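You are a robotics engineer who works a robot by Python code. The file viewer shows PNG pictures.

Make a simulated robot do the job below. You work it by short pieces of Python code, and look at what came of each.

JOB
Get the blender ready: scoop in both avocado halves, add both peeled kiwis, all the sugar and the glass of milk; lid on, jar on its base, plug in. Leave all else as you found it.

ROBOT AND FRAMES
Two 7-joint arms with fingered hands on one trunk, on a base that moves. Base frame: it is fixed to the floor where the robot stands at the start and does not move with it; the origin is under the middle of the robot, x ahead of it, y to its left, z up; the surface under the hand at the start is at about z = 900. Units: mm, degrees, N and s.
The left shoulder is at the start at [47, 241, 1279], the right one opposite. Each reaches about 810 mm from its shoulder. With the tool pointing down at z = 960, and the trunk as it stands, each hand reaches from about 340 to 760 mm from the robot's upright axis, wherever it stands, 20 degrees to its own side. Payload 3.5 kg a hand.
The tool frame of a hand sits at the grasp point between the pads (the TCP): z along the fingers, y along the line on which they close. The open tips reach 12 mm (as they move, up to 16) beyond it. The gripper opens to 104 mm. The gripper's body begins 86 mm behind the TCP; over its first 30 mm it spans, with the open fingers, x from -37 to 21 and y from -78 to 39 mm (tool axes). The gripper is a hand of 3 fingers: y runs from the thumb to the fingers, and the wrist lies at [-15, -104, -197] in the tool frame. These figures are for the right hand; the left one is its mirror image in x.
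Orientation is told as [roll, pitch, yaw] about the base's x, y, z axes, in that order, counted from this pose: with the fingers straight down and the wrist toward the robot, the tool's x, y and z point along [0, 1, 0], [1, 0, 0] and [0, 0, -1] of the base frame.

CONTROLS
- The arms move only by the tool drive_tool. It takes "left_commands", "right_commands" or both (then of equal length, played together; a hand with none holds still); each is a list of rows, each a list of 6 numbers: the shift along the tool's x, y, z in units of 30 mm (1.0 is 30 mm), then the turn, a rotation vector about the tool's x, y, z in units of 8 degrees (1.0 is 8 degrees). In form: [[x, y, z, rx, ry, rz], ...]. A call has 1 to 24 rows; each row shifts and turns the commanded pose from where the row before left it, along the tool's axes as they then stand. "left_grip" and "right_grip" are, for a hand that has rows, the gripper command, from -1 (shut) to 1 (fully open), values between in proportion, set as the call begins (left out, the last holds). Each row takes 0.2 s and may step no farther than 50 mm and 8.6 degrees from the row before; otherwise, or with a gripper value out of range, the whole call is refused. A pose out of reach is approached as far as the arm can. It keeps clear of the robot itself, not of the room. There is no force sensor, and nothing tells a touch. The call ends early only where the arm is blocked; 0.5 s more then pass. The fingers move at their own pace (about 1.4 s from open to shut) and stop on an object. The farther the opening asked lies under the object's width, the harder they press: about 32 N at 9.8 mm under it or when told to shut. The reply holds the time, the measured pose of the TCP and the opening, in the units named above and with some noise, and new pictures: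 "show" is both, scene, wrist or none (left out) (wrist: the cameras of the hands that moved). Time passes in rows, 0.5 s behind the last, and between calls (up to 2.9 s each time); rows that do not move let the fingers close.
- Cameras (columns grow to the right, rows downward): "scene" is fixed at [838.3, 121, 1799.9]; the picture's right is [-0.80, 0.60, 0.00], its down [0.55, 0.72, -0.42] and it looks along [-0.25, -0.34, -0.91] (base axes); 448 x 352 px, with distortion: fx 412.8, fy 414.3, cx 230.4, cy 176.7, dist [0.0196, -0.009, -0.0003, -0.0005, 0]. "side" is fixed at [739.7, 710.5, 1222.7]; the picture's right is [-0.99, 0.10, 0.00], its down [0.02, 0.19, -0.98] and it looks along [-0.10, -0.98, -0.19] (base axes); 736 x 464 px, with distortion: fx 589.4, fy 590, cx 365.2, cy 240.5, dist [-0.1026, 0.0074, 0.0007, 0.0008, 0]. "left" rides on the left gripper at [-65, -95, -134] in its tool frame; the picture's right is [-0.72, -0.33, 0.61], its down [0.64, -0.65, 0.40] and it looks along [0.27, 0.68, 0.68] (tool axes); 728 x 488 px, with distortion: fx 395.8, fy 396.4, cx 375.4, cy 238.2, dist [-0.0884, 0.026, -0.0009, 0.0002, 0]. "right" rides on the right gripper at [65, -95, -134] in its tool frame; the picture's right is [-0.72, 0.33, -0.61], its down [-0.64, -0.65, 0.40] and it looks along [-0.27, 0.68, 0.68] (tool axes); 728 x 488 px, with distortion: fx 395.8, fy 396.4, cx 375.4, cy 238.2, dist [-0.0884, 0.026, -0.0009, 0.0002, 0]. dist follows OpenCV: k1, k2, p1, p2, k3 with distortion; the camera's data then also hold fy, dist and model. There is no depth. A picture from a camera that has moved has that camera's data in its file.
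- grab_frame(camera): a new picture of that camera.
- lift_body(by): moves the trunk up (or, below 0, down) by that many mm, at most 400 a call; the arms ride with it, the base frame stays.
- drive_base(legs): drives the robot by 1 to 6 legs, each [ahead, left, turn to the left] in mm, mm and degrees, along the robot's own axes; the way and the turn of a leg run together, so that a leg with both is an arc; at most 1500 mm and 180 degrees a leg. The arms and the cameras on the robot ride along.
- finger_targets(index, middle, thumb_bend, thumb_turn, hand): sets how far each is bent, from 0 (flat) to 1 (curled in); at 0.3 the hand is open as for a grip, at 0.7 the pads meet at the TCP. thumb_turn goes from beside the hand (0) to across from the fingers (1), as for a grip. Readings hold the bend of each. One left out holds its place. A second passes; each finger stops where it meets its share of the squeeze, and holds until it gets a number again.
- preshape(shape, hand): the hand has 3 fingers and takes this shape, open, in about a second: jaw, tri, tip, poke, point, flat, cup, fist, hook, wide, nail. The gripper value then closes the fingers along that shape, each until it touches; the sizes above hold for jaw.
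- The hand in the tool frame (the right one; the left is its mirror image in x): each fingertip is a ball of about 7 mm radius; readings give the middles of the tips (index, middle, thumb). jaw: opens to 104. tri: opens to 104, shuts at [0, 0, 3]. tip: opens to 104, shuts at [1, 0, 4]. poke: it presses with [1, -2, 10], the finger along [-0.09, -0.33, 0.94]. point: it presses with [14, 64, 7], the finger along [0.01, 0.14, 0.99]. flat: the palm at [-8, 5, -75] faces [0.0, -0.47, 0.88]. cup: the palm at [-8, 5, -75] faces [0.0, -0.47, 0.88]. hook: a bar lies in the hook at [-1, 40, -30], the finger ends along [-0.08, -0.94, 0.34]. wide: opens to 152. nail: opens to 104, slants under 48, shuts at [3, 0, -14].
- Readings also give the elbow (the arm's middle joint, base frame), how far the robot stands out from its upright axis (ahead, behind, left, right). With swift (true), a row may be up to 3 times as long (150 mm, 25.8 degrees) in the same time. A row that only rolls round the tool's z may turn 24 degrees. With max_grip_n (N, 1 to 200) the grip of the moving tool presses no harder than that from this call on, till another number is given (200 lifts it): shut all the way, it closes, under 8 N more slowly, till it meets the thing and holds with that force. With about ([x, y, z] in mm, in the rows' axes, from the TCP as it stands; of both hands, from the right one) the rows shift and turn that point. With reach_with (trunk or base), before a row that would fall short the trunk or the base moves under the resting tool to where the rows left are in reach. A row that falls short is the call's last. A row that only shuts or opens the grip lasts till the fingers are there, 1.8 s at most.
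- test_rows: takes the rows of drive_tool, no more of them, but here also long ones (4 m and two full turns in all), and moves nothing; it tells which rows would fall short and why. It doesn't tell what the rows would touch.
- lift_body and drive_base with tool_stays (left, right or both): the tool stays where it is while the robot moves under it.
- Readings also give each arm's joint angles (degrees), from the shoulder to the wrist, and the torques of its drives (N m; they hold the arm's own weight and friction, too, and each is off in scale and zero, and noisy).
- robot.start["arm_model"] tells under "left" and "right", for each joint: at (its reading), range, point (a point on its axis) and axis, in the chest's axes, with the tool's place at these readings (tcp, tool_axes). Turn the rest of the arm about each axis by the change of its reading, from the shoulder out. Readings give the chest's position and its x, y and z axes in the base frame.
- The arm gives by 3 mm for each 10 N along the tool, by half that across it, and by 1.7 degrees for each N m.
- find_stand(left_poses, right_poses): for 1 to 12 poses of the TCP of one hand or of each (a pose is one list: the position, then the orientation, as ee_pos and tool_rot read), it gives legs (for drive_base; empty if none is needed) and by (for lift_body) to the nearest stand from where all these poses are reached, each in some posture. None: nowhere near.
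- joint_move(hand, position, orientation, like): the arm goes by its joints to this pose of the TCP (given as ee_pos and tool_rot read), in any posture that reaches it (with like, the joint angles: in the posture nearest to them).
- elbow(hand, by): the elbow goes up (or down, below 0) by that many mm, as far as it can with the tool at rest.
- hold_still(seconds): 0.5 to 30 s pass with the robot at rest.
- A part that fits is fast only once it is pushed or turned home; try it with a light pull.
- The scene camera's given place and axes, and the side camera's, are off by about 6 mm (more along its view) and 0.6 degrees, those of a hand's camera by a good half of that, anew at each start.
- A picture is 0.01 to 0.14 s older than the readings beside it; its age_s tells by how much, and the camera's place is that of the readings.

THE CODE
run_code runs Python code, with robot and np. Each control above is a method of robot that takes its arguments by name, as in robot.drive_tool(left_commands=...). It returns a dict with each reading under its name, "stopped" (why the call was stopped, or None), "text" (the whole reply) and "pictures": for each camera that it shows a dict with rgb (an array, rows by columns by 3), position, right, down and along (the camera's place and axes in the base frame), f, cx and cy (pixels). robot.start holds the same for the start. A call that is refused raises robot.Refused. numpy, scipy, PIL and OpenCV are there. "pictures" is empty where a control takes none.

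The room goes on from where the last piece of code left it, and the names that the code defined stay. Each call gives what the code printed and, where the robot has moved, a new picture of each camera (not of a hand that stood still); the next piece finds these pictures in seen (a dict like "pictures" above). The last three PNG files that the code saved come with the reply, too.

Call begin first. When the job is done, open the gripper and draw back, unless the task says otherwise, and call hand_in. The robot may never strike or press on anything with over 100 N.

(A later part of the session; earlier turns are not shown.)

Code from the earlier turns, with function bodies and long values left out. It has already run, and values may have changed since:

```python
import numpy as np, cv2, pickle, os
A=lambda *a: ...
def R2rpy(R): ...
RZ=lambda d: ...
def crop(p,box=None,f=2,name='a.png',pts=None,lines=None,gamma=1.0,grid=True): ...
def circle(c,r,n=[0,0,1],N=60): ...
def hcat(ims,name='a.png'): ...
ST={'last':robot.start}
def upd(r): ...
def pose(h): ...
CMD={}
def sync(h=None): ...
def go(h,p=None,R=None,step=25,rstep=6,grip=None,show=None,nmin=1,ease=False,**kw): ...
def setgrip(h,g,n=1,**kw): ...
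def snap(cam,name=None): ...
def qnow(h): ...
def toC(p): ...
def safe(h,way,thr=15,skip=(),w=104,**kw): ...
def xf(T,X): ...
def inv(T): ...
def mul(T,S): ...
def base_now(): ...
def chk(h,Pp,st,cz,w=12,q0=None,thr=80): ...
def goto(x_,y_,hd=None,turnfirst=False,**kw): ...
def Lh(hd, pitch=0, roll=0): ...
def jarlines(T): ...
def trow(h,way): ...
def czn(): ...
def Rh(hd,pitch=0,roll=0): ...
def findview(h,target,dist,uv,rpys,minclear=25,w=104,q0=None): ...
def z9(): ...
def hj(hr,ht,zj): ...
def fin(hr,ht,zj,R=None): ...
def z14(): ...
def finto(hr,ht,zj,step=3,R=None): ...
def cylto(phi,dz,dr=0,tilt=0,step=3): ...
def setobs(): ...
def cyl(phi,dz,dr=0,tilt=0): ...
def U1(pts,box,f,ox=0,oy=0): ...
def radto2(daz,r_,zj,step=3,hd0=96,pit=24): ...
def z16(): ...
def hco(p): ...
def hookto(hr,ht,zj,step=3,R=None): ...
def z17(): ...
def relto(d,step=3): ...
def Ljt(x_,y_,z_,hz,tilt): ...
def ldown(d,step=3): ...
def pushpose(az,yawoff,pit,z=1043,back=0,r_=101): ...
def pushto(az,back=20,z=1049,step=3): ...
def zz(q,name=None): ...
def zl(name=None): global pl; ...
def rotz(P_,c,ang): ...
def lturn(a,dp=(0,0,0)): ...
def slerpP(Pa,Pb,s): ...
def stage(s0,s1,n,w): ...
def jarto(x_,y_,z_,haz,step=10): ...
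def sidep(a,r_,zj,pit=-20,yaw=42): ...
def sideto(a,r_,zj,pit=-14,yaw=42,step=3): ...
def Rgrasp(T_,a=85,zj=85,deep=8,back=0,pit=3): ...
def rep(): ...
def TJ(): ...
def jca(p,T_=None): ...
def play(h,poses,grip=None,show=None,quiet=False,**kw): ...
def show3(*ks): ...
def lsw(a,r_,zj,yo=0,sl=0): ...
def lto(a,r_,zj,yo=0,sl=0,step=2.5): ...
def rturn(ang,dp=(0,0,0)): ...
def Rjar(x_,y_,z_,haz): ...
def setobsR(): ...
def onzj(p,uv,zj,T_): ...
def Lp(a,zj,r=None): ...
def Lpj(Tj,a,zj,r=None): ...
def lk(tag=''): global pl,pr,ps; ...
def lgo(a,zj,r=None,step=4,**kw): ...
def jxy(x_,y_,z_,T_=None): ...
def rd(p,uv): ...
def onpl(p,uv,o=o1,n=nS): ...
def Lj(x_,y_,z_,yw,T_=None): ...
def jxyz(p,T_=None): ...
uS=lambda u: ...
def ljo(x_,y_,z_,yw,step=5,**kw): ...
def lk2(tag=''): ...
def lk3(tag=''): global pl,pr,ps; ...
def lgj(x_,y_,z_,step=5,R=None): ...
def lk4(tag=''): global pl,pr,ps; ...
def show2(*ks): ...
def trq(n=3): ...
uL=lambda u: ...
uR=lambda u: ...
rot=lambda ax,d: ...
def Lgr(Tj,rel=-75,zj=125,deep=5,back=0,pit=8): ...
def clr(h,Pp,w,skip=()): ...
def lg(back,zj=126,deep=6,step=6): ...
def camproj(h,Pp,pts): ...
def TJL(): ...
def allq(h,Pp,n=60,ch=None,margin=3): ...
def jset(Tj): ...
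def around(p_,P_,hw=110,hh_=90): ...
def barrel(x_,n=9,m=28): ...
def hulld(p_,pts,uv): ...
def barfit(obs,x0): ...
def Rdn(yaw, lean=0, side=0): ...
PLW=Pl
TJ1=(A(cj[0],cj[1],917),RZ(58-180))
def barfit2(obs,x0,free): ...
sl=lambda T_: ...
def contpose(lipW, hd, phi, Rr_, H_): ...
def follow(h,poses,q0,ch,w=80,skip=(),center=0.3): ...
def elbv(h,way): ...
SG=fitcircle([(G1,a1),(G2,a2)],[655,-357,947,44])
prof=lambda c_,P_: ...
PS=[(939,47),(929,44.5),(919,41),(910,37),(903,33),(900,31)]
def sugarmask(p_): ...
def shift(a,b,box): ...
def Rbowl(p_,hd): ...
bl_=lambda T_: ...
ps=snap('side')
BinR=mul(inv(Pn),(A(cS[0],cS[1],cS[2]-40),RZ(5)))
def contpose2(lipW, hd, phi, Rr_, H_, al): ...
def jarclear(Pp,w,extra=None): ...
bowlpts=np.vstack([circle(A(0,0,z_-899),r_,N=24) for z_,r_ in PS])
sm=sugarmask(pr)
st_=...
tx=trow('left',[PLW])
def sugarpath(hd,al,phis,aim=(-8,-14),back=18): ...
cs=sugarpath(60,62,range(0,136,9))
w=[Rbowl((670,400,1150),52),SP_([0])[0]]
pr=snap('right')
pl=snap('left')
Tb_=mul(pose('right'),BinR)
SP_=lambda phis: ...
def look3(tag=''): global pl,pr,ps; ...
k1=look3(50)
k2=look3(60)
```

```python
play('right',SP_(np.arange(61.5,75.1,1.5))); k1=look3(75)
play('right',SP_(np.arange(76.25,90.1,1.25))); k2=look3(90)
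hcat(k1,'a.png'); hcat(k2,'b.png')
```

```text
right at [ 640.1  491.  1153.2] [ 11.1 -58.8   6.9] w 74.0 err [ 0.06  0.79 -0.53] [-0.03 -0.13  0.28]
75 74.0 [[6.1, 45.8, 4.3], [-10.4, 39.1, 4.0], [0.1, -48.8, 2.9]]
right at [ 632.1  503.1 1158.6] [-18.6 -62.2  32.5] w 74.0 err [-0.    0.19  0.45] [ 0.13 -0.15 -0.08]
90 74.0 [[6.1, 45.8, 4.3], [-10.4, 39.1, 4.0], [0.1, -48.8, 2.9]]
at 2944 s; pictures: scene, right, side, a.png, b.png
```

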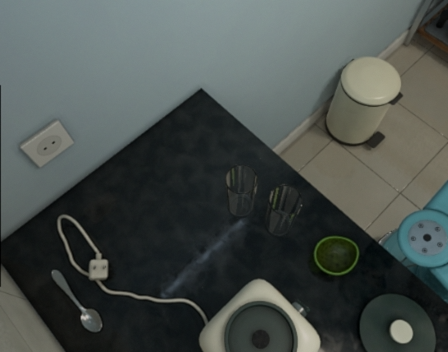

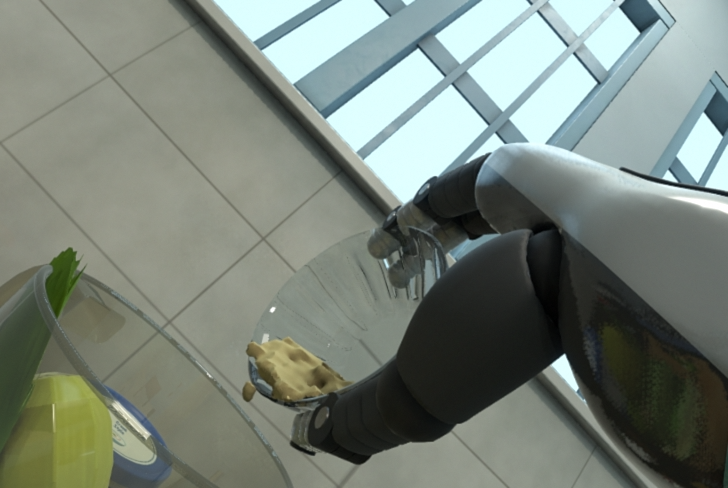

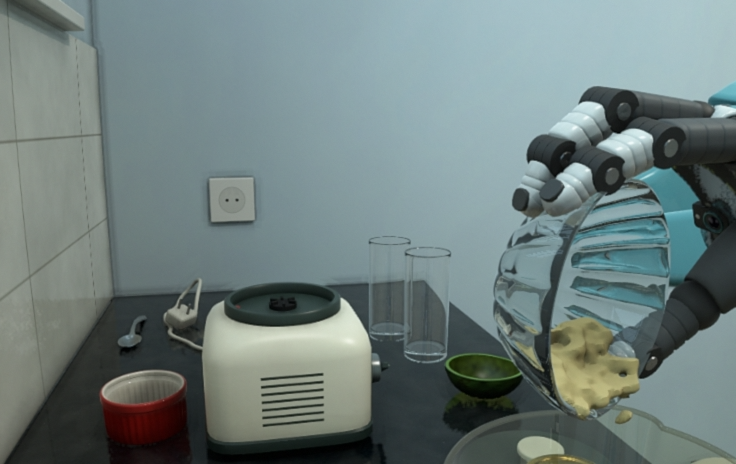

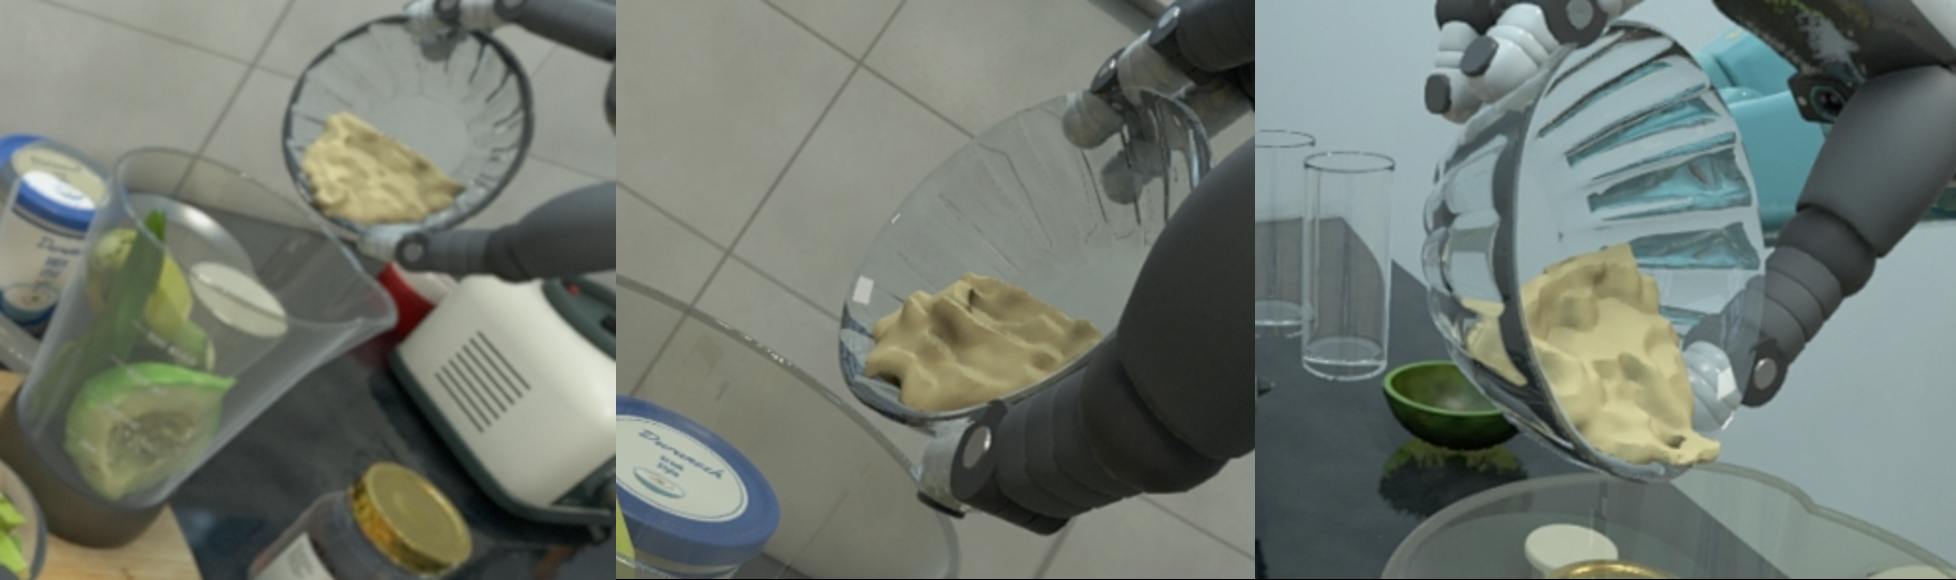

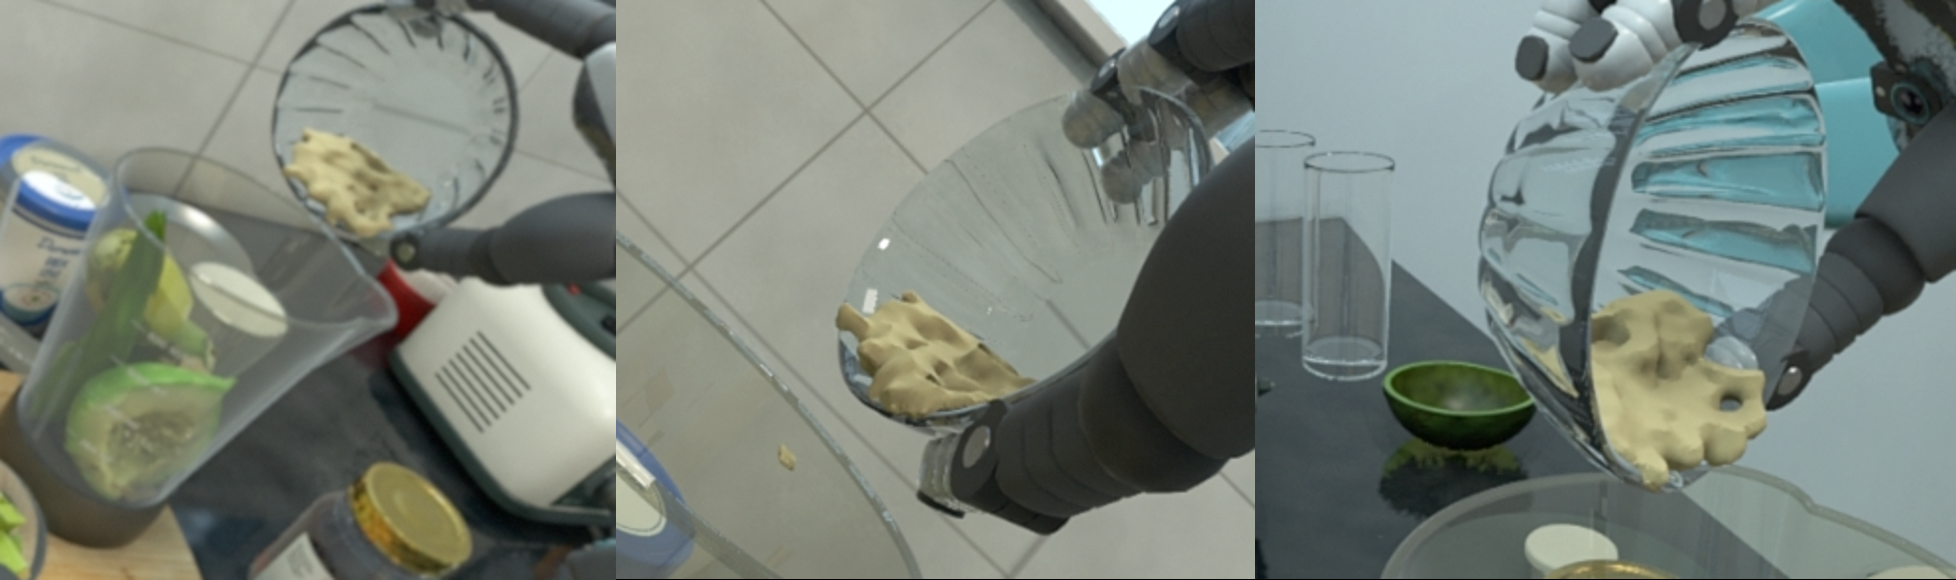

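```python
SP_=lambda phis: [mul(c_,inv(BinR)) for c_ in sugarpath(60,62,phis,aim=(-8,-7))]
play('right',SP_(np.arange(91,105.1,1.0))); k1=look3(105)
play('right',SP_(np.arange(106.25,125.1,1.25))); k2=look3(125)
hcat(k1,'a.png'); hcat(k2,'b.png')
```

```text
right at [ 624.1  520.6 1160. ] [-47.9 -58.2  58. ] w 74.0 err [-0.62  1.28  0.82] [-0.05  0.24 -0.16]
105 74.0 [[6.1, 45.8, 4.3], [-10.4, 39.1, 4.0], [0.1, -48.8, 2.9]]
right at [ 614.3  538.2 1154.9] [-74.5 -46.2  79.5] w 74.0 err [ 0.62  1.2  -0.22] [ 0.11 -0.07  0.04]
125 74.0 [[6.1, 45.8, 4.3], [-10.4, 39.1, 4.0], [0.1, -48.8, 2.9]]
at 2954 s; pictures: scene, right, side, a.png, b.png
```

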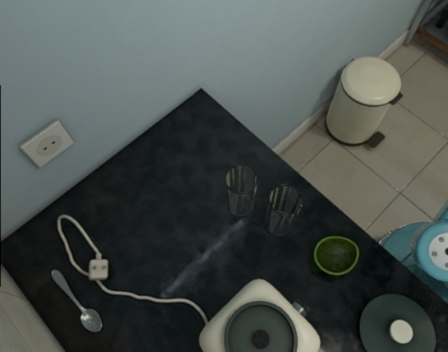

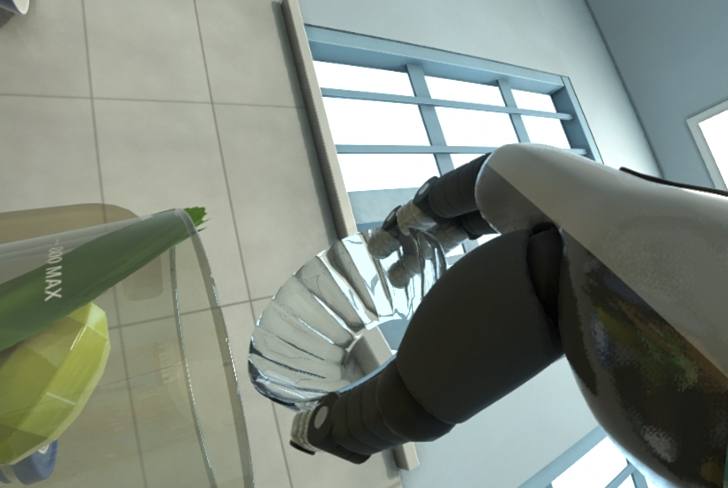

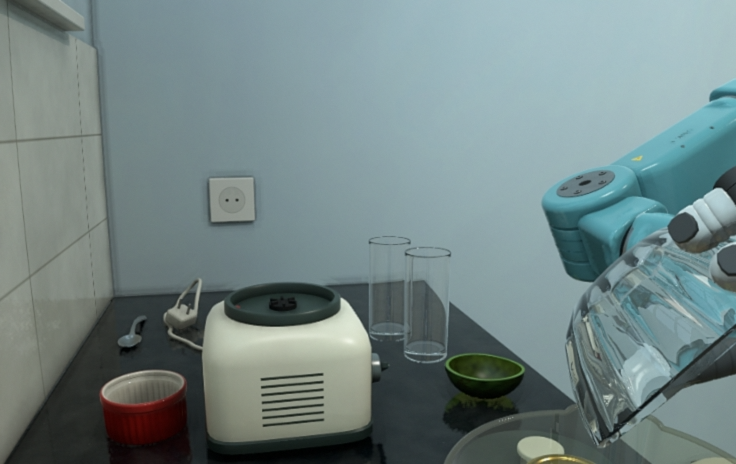

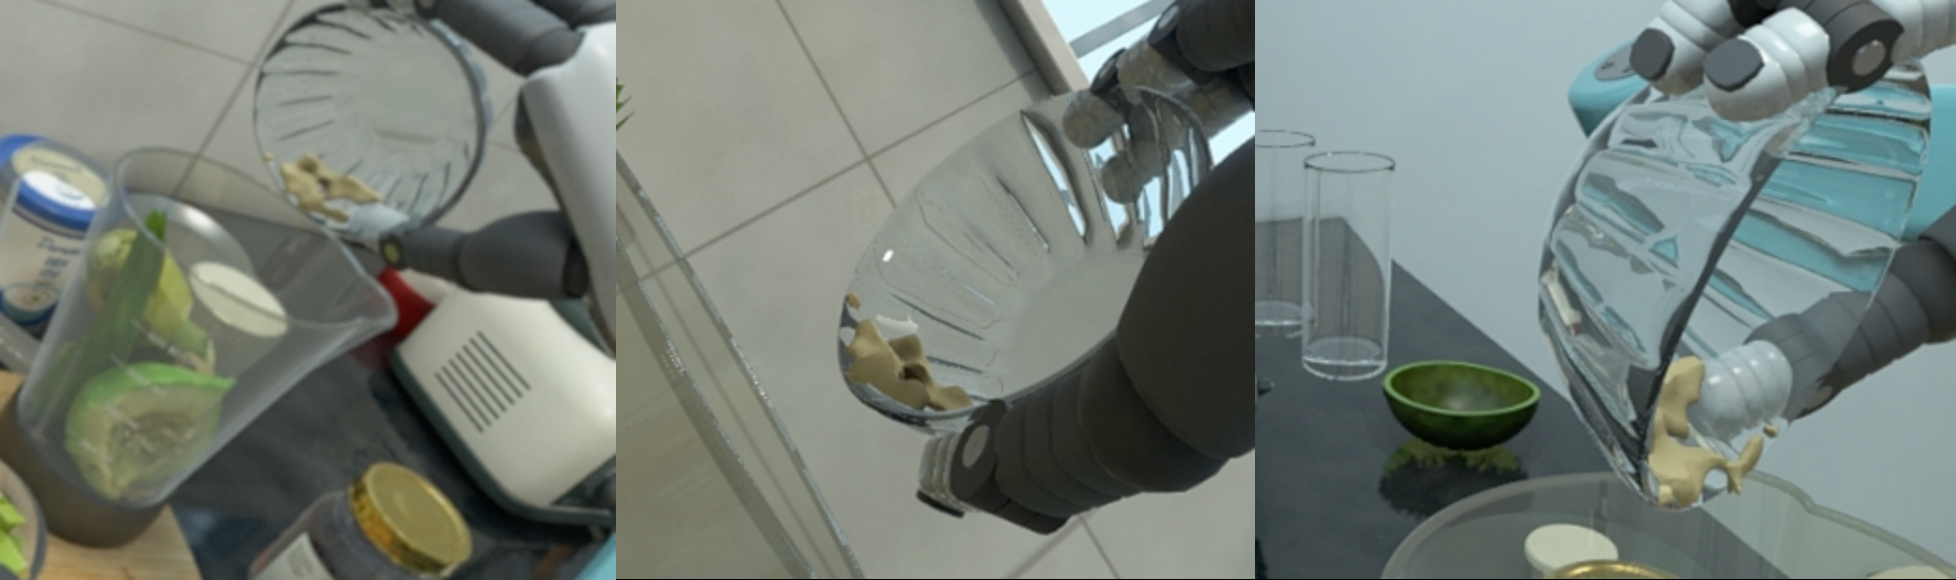

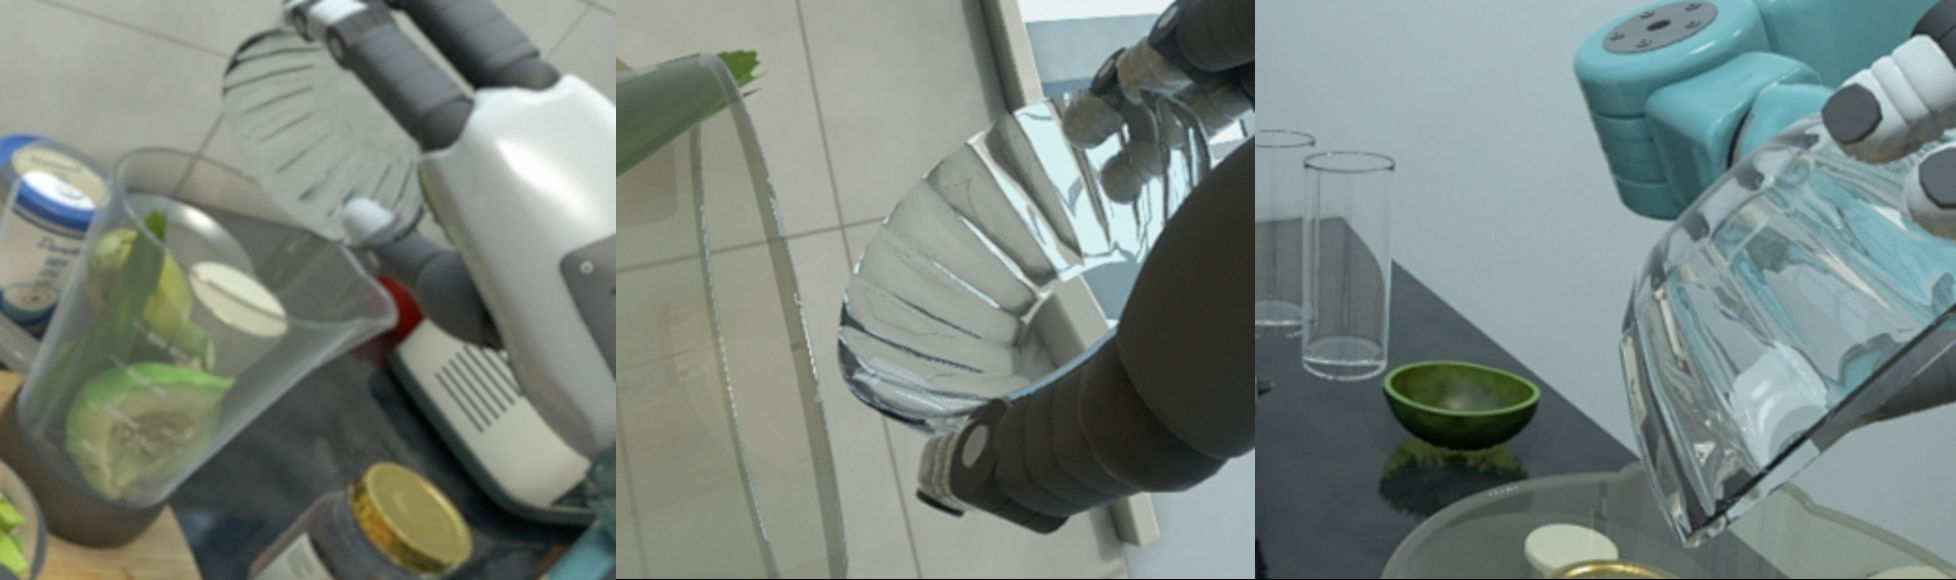

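```python
TAILpic=pr
upd(robot.hold_still(seconds=1))
play('right',SP_(np.arange(120,-0.1,-5)))
safe('right',[Rbowl((660,400,1150),55)],w=80,thr=12,skip=('jar','jarh'),step=14,rstep=3); rep()
pl=snap('left'); pr=snap('right')
crop(pl,(330,150,728,460),2.8,'a.png',gamma=0.8,grid=False)
crop(TAILpic,(0,160,280,420),3.6,'b.png',gamma=0.7,lines=jarlines(TJ1)[:1],grid=False)
```

```text
right at [ 656.7  471.4 1142.8] [ 71.7  -0.5 -29.8] w 73.5 err [0.97 1.7  2.26] [-0.27 -0.07  0.2 ]
right at [ 657.9  395.5 1177.8] [ 71.9  -0.4 -35. ] w 74.3 err [1.03 0.26 0.26] [-0.06 -0.08  0.  ]
R 74.3 [[6.1, 45.8, 4.3], [-10.4, 39.1, 4.0], [-0.1, -47.2, 2.2]] [11.47, 0.12, 2.6, 3.69, -0.77, 0.86, -0.02] | L 101.4 [[-5.6, 59.1, 2.1], [10.8, 59.0, 4.0], [0.1, -60.3, 2.5]] [9.64, 0.88, 6.44, 0.56]
at 2965 s; pictures: scene, right, side, a.png, b.png
```

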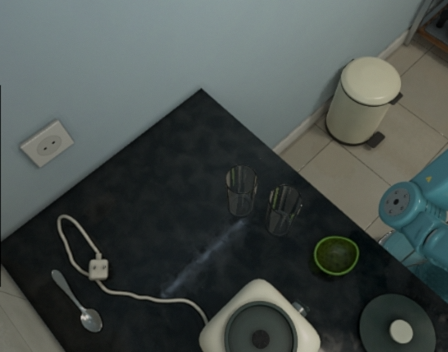

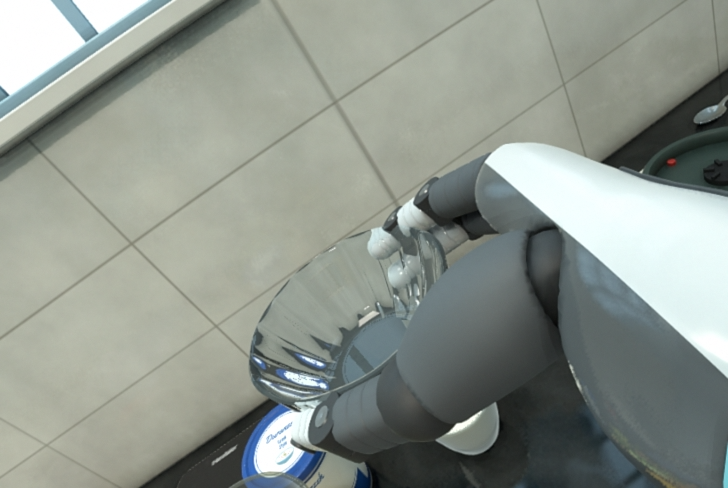

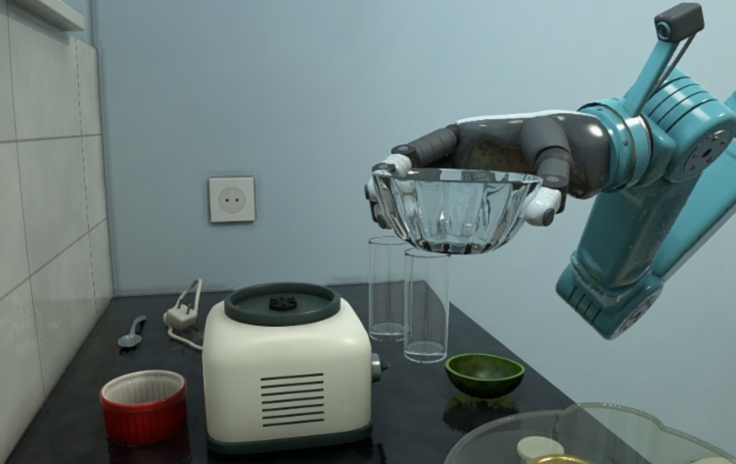

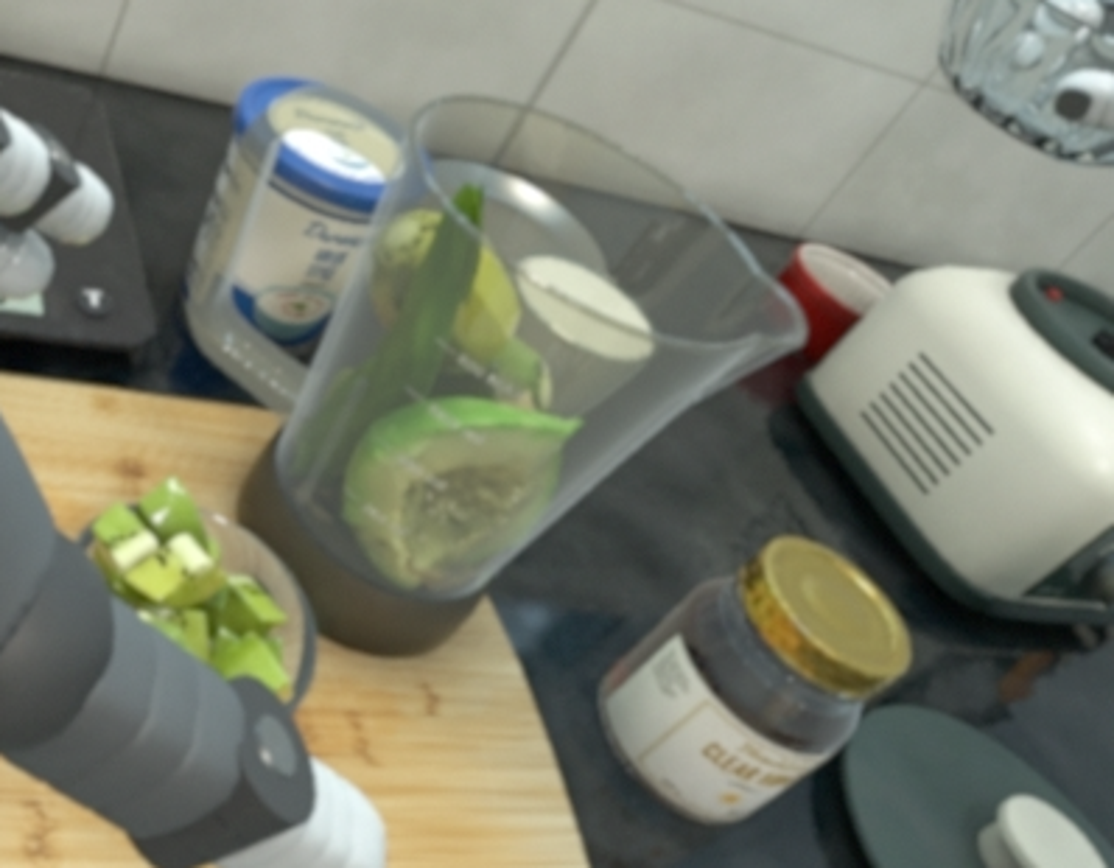

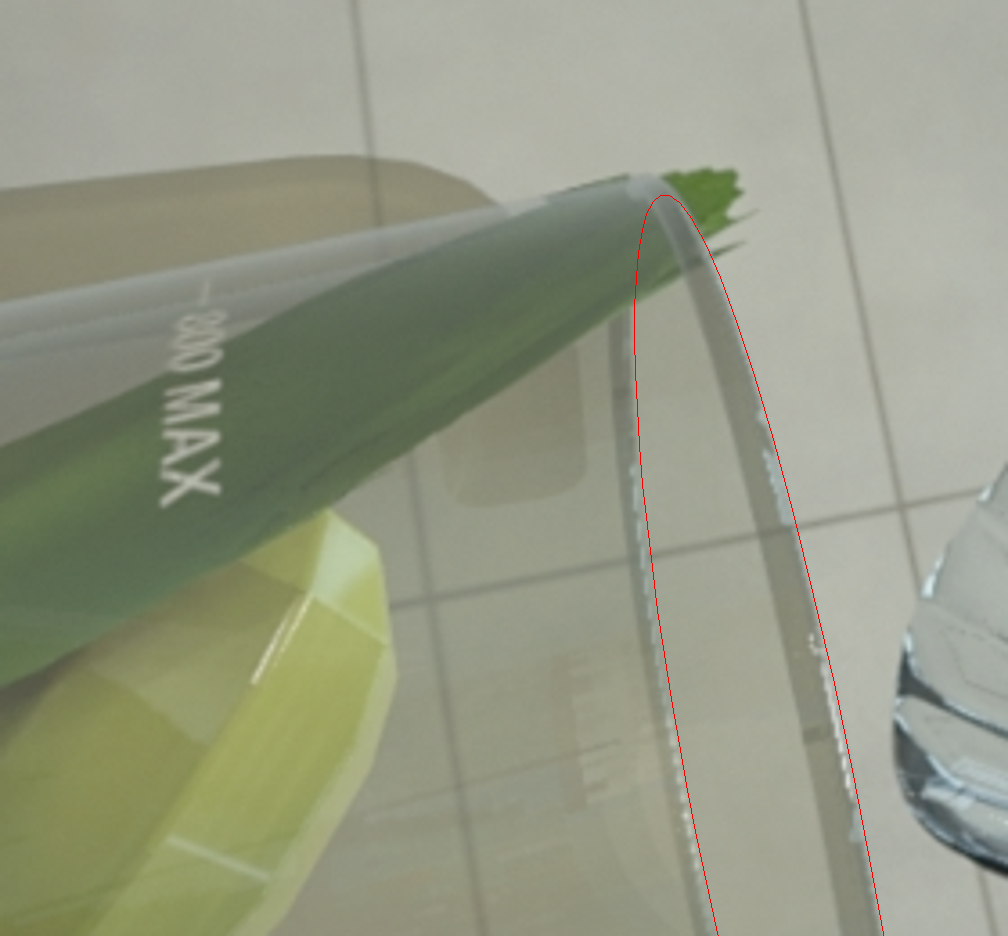

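```python
safe('left',[(A(482,676,1229),Lh(-31,25))])
safe('right',[Rbowl((693,312,1150),43)],w=80,step=14,rstep=3)
el=A(ST['last']['right_elbow']); rel=RZ(-st_[2])@(el-A(st_[0],st_[1],0)); ev=toC(A(4,-45,0)+RZ(4.5)@rel); print(ev)
assert ev[1]>-440
goto(4,-45,4.5,turnfirst=True); sync('left'); sync('right'); st_=base_now(); cz_=czn(); print(st_); rep()
w=[Rbowl((635,-300,1120),15),Rbowl((655,-345,1000),5),Rbowl((655.9,-358.3,915),5)]
ev=elbv('right',w); print(ev); assert min(ev[0])>-440
safe('right',w,w=80,thr=8,skip=('sugar',),step=14,rstep=3,ease=True); rep(); print(toC(A(ST['last']['right_elbow'])))
for z_ in (906,902,899.5,898):
    go('right',*Rbowl((655.9,-358.3,z_),5),step=4); tq=ST['last']['right_joint torques']; print(z_,tq)
pr=snap('right'); crop(pr,(200,140,540,488),2.4,'a.png',gamma=0.7,lines=prof(SG,PS[:1]+PS[-1:]),grid=False)
```

```text
left at [ 479.8  675.3 1229.2] [-65.1   0.1  59.4] w 101.4 err [-2.2 -0.7  0.2] [-0.14 -0.03  0.4 ]
right at [ 691.4  308.4 1179.7] [ 71.9  -0.3 -47. ] w 73.0 err [2.45 0.41 2.16] [-0. -0.  0.]
[ 209.09 -408.9  1034.5 ]
base [-0.6, -43.2, 4.1]
[ -0.6 -43.2   4.1]
R 74.2 [[6.1, 45.8, 4.3], [-11.9, 39.1, 3.8], [-0.4, -46.2, 3.1]] [11.05, 1.99, 2.37, 3.46, -0.73, 0.84, 0.03] | L 101.4 [[-5.6, 59.1, 2.1], [10.8, 59.0, 4.0], [0.1, -60.3, 2.5]] [8.53, -0.04, 6.06, -0.66]
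([-411, -414, -417, -415, -412, -409, -405, -400, -399, -397, -394], array([ 23.,  22., -24.,  85., -44., -60., 156.]))
right at [ 649.4 -361.3  943.4] [ 72.   -0.3 -84.6] w 73.0 err [-0.84 -2.34  0.86] [ 0.01 -0.1   0.4 ]
R 73.0 [[6.1, 45.8, 4.3], [-11.6, 39.4, 3.7], [-0.4, -46.2, 3.1]] [10.29, 3.28, 1.84, 4.8, -1.0, 0.28, 0.05] | L 101.4 [[-5.6, 59.1, 2.1], [10.8, 59.0, 4.0], [0.1, -60.3, 2.5]] [8.37, -0.33, 5.82, -0.4]
[ 140.89 -395.02  995.7 ]
right at [ 649.  -359.7  933.2] [ 72.   -0.3 -84.6] w 72.8 err [-1.24 -0.74 -0.34] [ 0.01 -0.1   0.4 ]
906 [9.94, 2.9, 2.35, 5.14, -1.09, 0.35, 0.09]
right at [ 649.5 -361.8  929.4] [ 71.9  -0.3 -84.6] w 73.9 err [-0.74 -2.84 -0.14] [-0.   0.   0.4]
902 [9.84, 3.06, 1.85, 5.4, -0.96, 0.31, 0.05]
right at [ 649.8 -360.3  928.3] [ 72.   -0.3 -84.6] w 74.3 err [-0.44 -1.34  1.26] [ 0.01 -0.1   0.4 ]
899.5 [10.11, 2.97, 1.92, 4.97, -0.99, 0.31, 0.04]
right at [ 650.1 -361.2  924.9] [ 72.   -0.3 -84.6] w 74.3 err [-0.14 -2.24 -0.64] [ 0.01 -0.1   0.4 ]
898 [10.32, 2.99, 2.18, 4.94, -0.97, 0.29, 0.05]
at 2984 s; pictures: scene, right, left, side, a.png
```

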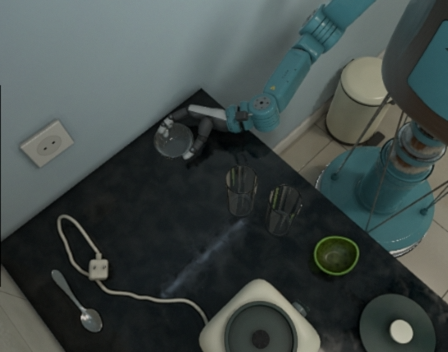

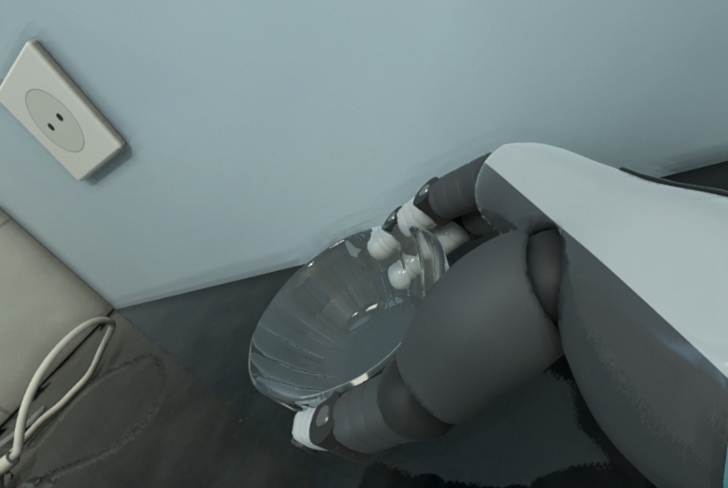

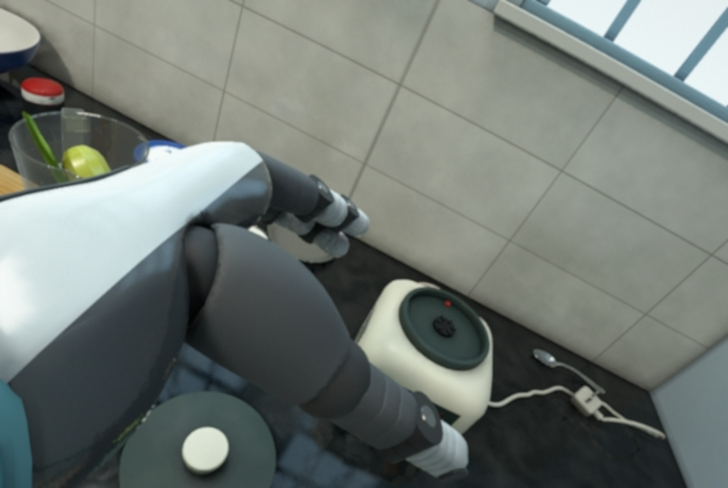

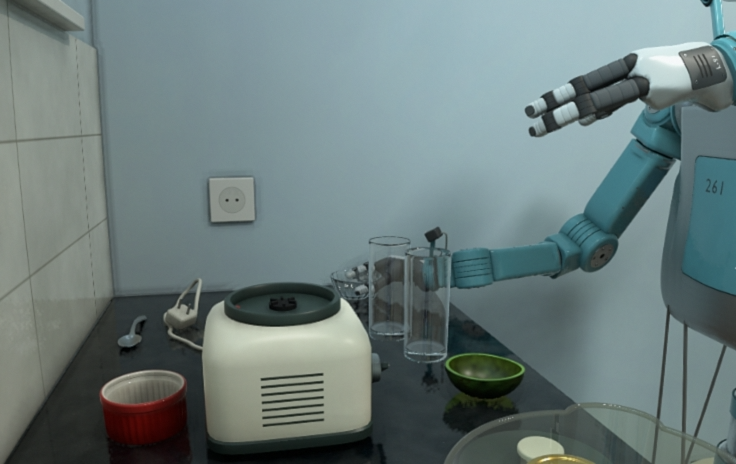

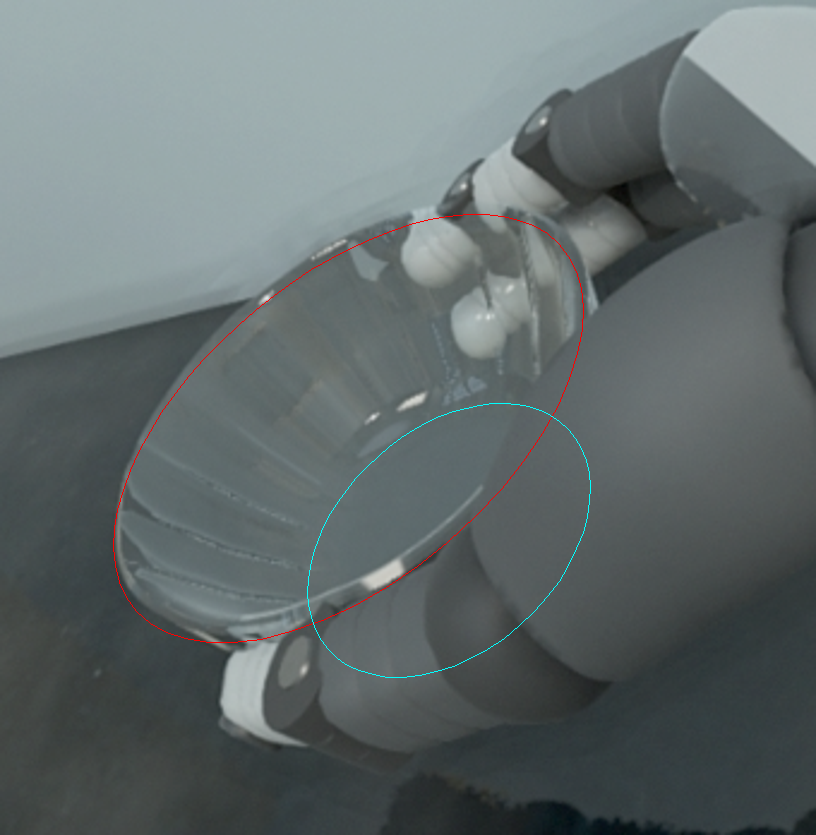

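```python
for z_ in (896.5,895):
    go('right',*Rbowl((655.9,-357.3,z_),5),step=4); tq=ST['last']['right_joint torques']; print(z_,tq)
    if tq[0]<9.4: break
setgrip('right',-1,n=2,max_grip_n=4)
setgrip('right',1,n=6); rep()
p0,R0_=CMD['right']; fw=RZ(5)@A(1,0,0)
go('right',p0+A(0,0,2),R0_); 
if ST['last']['right_gripper_width']>90:
    safe('right',[(p0-fw*70+A(0,0,8),R0_),(p0-fw*85+A(0,10,80),R0_)],w=104,thr=4,skip=('sugar',),step=10)
pr=snap('right'); crop(pr,(100,180,440,488),2.6,'a.png',gamma=0.7,lines=prof(SG,PS[:1]+PS[-1:]),grid=False)
```

```text
right at [ 649.9 -359.7  923.4] [ 72.   -0.3 -84.6] w 74.3 err [-0.34 -1.74 -0.64] [ 0.01 -0.1   0.4 ]
896.5 [8.6, 2.29, 1.16, 5.15, -0.68, 0.15, -0.03]
right at [ 649.6 -359.4  923.1] [ 72.   -0.2 -84.6] w 75.0 err [-0.64 -1.44 -0.94] [ 0.11 -0.09  0.4 ]
right at [ 649.6 -359.5  922.9] [ 72.   -0.3 -84.6] w 104.1 err [-0.64 -1.54 -1.14] [ 0.01 -0.1   0.4 ]
R 104.1 [[6.2, 58.1, 3.0], [-11.1, 58.5, 4.2], [0.2, -59.0, 2.3]] [9.31, 3.03, 1.79, 4.91, -0.74, 0.18, 0.02] | L 101.4 [[-5.6, 59.1, 2.1], [10.8, 59.0, 4.0], [0.1, -60.3, 2.5]] [8.58, -0.43, 5.69, -0.36]
right at [ 649.  -359.2  925.1] [ 71.9  -0.3 -84.6] w 104.1 err [-1.24 -1.24 -0.94] [-0.   0.   0.4]
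right at [ 564.5 -355.6 1004.5] [ 72.   -0.3 -84.7] w 104.1 err [-1.06 -0.23  0.46] [ 0.01 -0.1   0.3 ]
at 2993 s; pictures: scene, right, side, a.png
```

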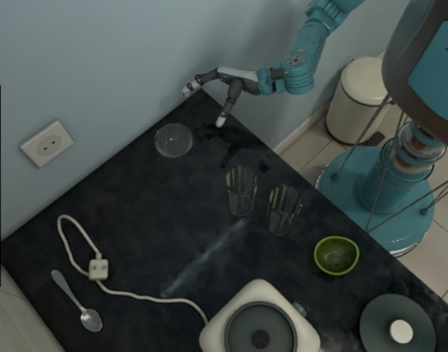

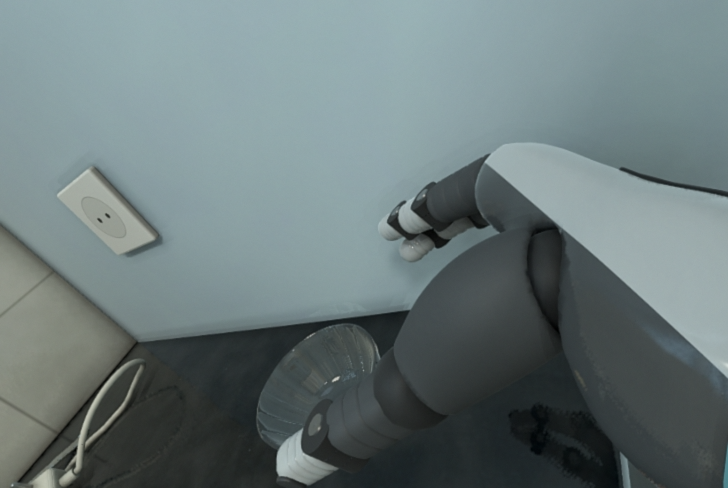

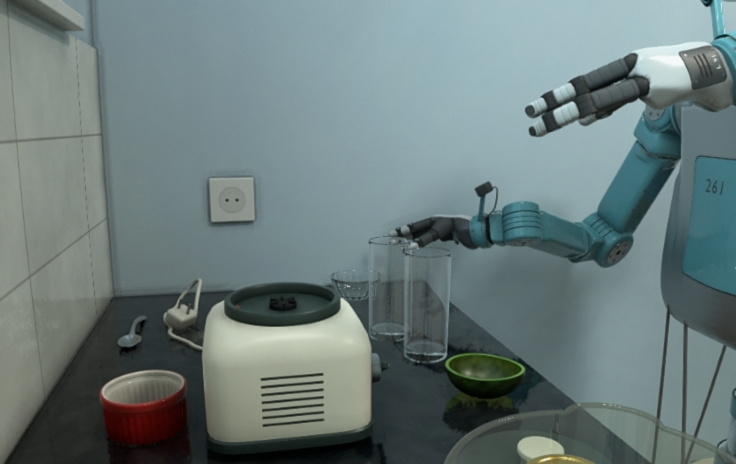

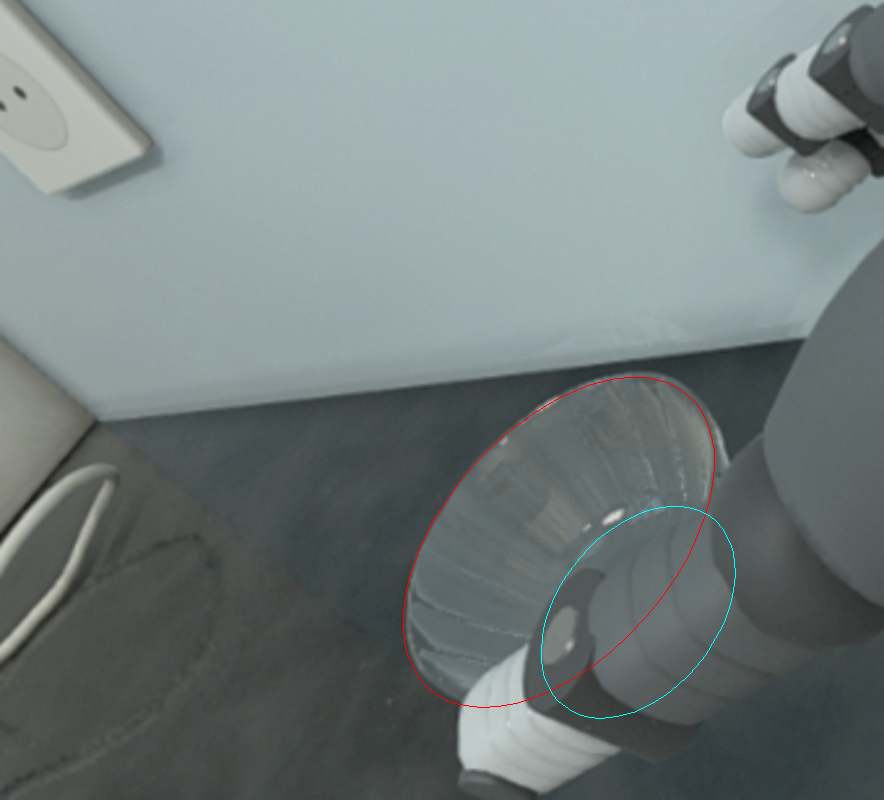

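```python
w=[(A(585,-300,1130),Rh(15,18)),(A(605,-233,1177),Rh(28,18))]
ev=elbv('right',w); print(ev); assert min(ev[0])>-440
safe('right',w,w=104,thr=12,step=20)
goto(60,330,20); sync('left'); sync('right'); st_=base_now(); cz_=czn(); print(st_,cz_)
for hd in (55,62,70,78):
    Pp=(A(778,402,950),Rh(hd,18)); print(hd,chk('right',Pp,st_,cz_,w=104,q0=A(40,30,-30,90,0,-50,120),thr=50))
vs=findview('right',A(778,402,945),[260,320],(250,260),[R2rpy(Rh(hd,pt)) for hd in (65,85,100) for pt in (15,35,55)],w=104,minclear=25)
```

```text
([-425, -426, -426, -425, -424, -421, -417, -412], array([ 37.,  25., -23., 124., -11., -84., 118.]))
right at [ 603.6 -236.3 1178.3] [ 71.8  -0.1 -62.2] w 104.1 err [-1.4 -3.3  1.3] [-0.18  0.13 -0.2 ]
base [63.8, 331.4, 20.0]
[ 63.8 331.4  20. ] 1259.2
55 ([33, 13, -28, 74, -31, -31, 136], 0.0, {'counter': (32, 'hand8'), 'honey': (1, 'hand0'), 'milk': (2, 'hand8'), 'plate': (16, 'hand8'), 'lidd': (35, 'hand0'), 'knob': (18, 'fore0.8')})
62 ([34, 17, -30, 73, -19, -24, 128], 0.0, {'counter': (32, 'hand8'), 'honey': (27, 'hand0'), 'milk': (2, 'hand8'), 'plate': (13, 'hand8'), 'lidd': (35, 'hand0'), 'knob': (20, 'fore0.8')})
70 ([38, 23, -36, 70, -3, -15, 119], 0.0, {'counter': (32, 'hand8'), 'milk': (2, 'hand8'), 'plate': (11, 'hand8'), 'lidd': (35, 'hand0'), 'knob': (29, 'fore0.8'), 'avoA': (48, 'fore0.4')})
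78 ([46, 30, -50, 64, 16, -6, 112], 0.0, {'counter': (32, 'hand8'), 'base': (28, 'hand0'), 'milk': (2, 'hand8'), 'plate': (9, 'hand7'), 'lidd': (41, 'hand0')})
0 [701. 330. 957.] [ 55.  -0. -25.] 260 [24, 35, -31, 104, 3, -49, 110] 39 27 -33
1 [705. 339. 990.] [ 35.  -0. -25.] 260 [40, 31, -35, 104, 12, -78, 94] 33 15 -48
2 [731. 318. 990.] [35.  0. -5.] 260 [46, 42, -38, 93, 39, -57, 70] 27 35 -48
3 [ 698.  295. 1035.] [35.  0. -5.] 320 [42, 47, -31, 106, 42, -65, 73] 34 35 -48
at 2999 s; pictures: scene, right, left, side
```

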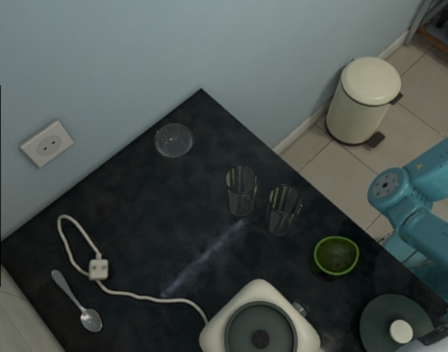

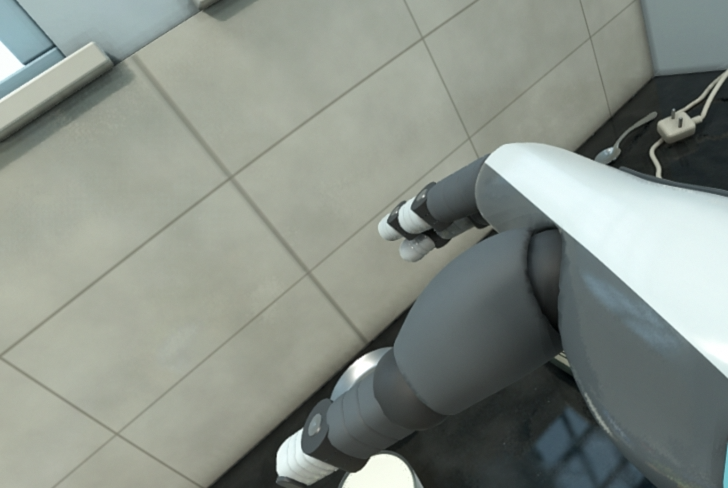

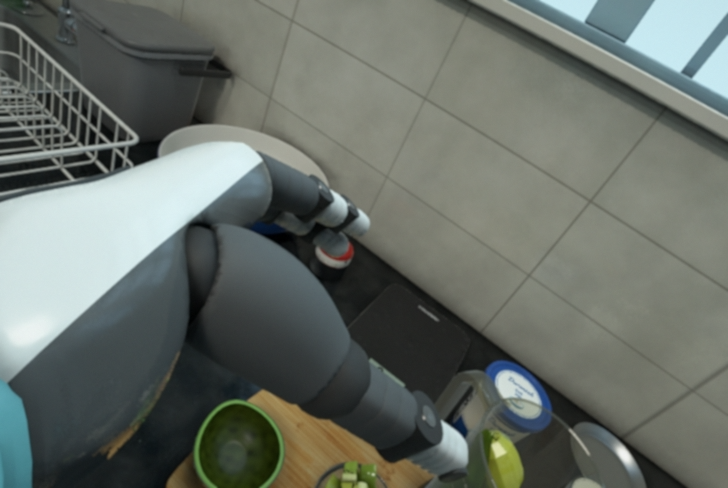

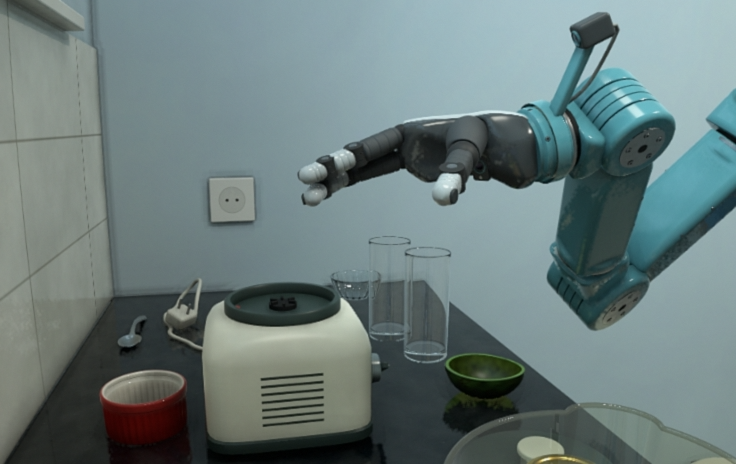

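```python
safe('right',[(vs[3][0][0]+A(0,5,10),vs[3][0][1])],w=104,thr=20); M1=snap('right'); print(ST['last']['right_elbow'])
safe('right',[(A(715,315,962),Rh(66,24))],w=104,thr=12); M2=snap('right'); print(ST['last']['right_elbow'],qnow('right').round())
bM1=around(M1,(778,402,945),90,100); bM2=around(M2,(778,402,945),120,120); print(bM1,bM2)
crop(M1,bM1,4.5,'a.png',gamma=1.1); crop(M2,bM2,4,'b.png',gamma=1.0)
```

```text
right at [ 697.4  299.2 1047.4] [34.7 -0.1 -5.1] w 104.1 err [-0.31 -0.32  2.77] [-0.31 -0.07 -0.1 ]
[412.1, -15.9, 1099.2]
right at [714.6 313.7 962. ] [ 66.1   0.  -24. ] w 104.1 err [-0.4 -1.3  0. ] [ 0.09 -0.04  0.  ]
[313.5, 27.8, 998.4] [ 17.  27. -15.  98.  10. -32.  95.]
(168, 174, 348, 374) (126, 190, 366, 430)
at 3003 s; pictures: scene, right, side, a.png, b.png
```

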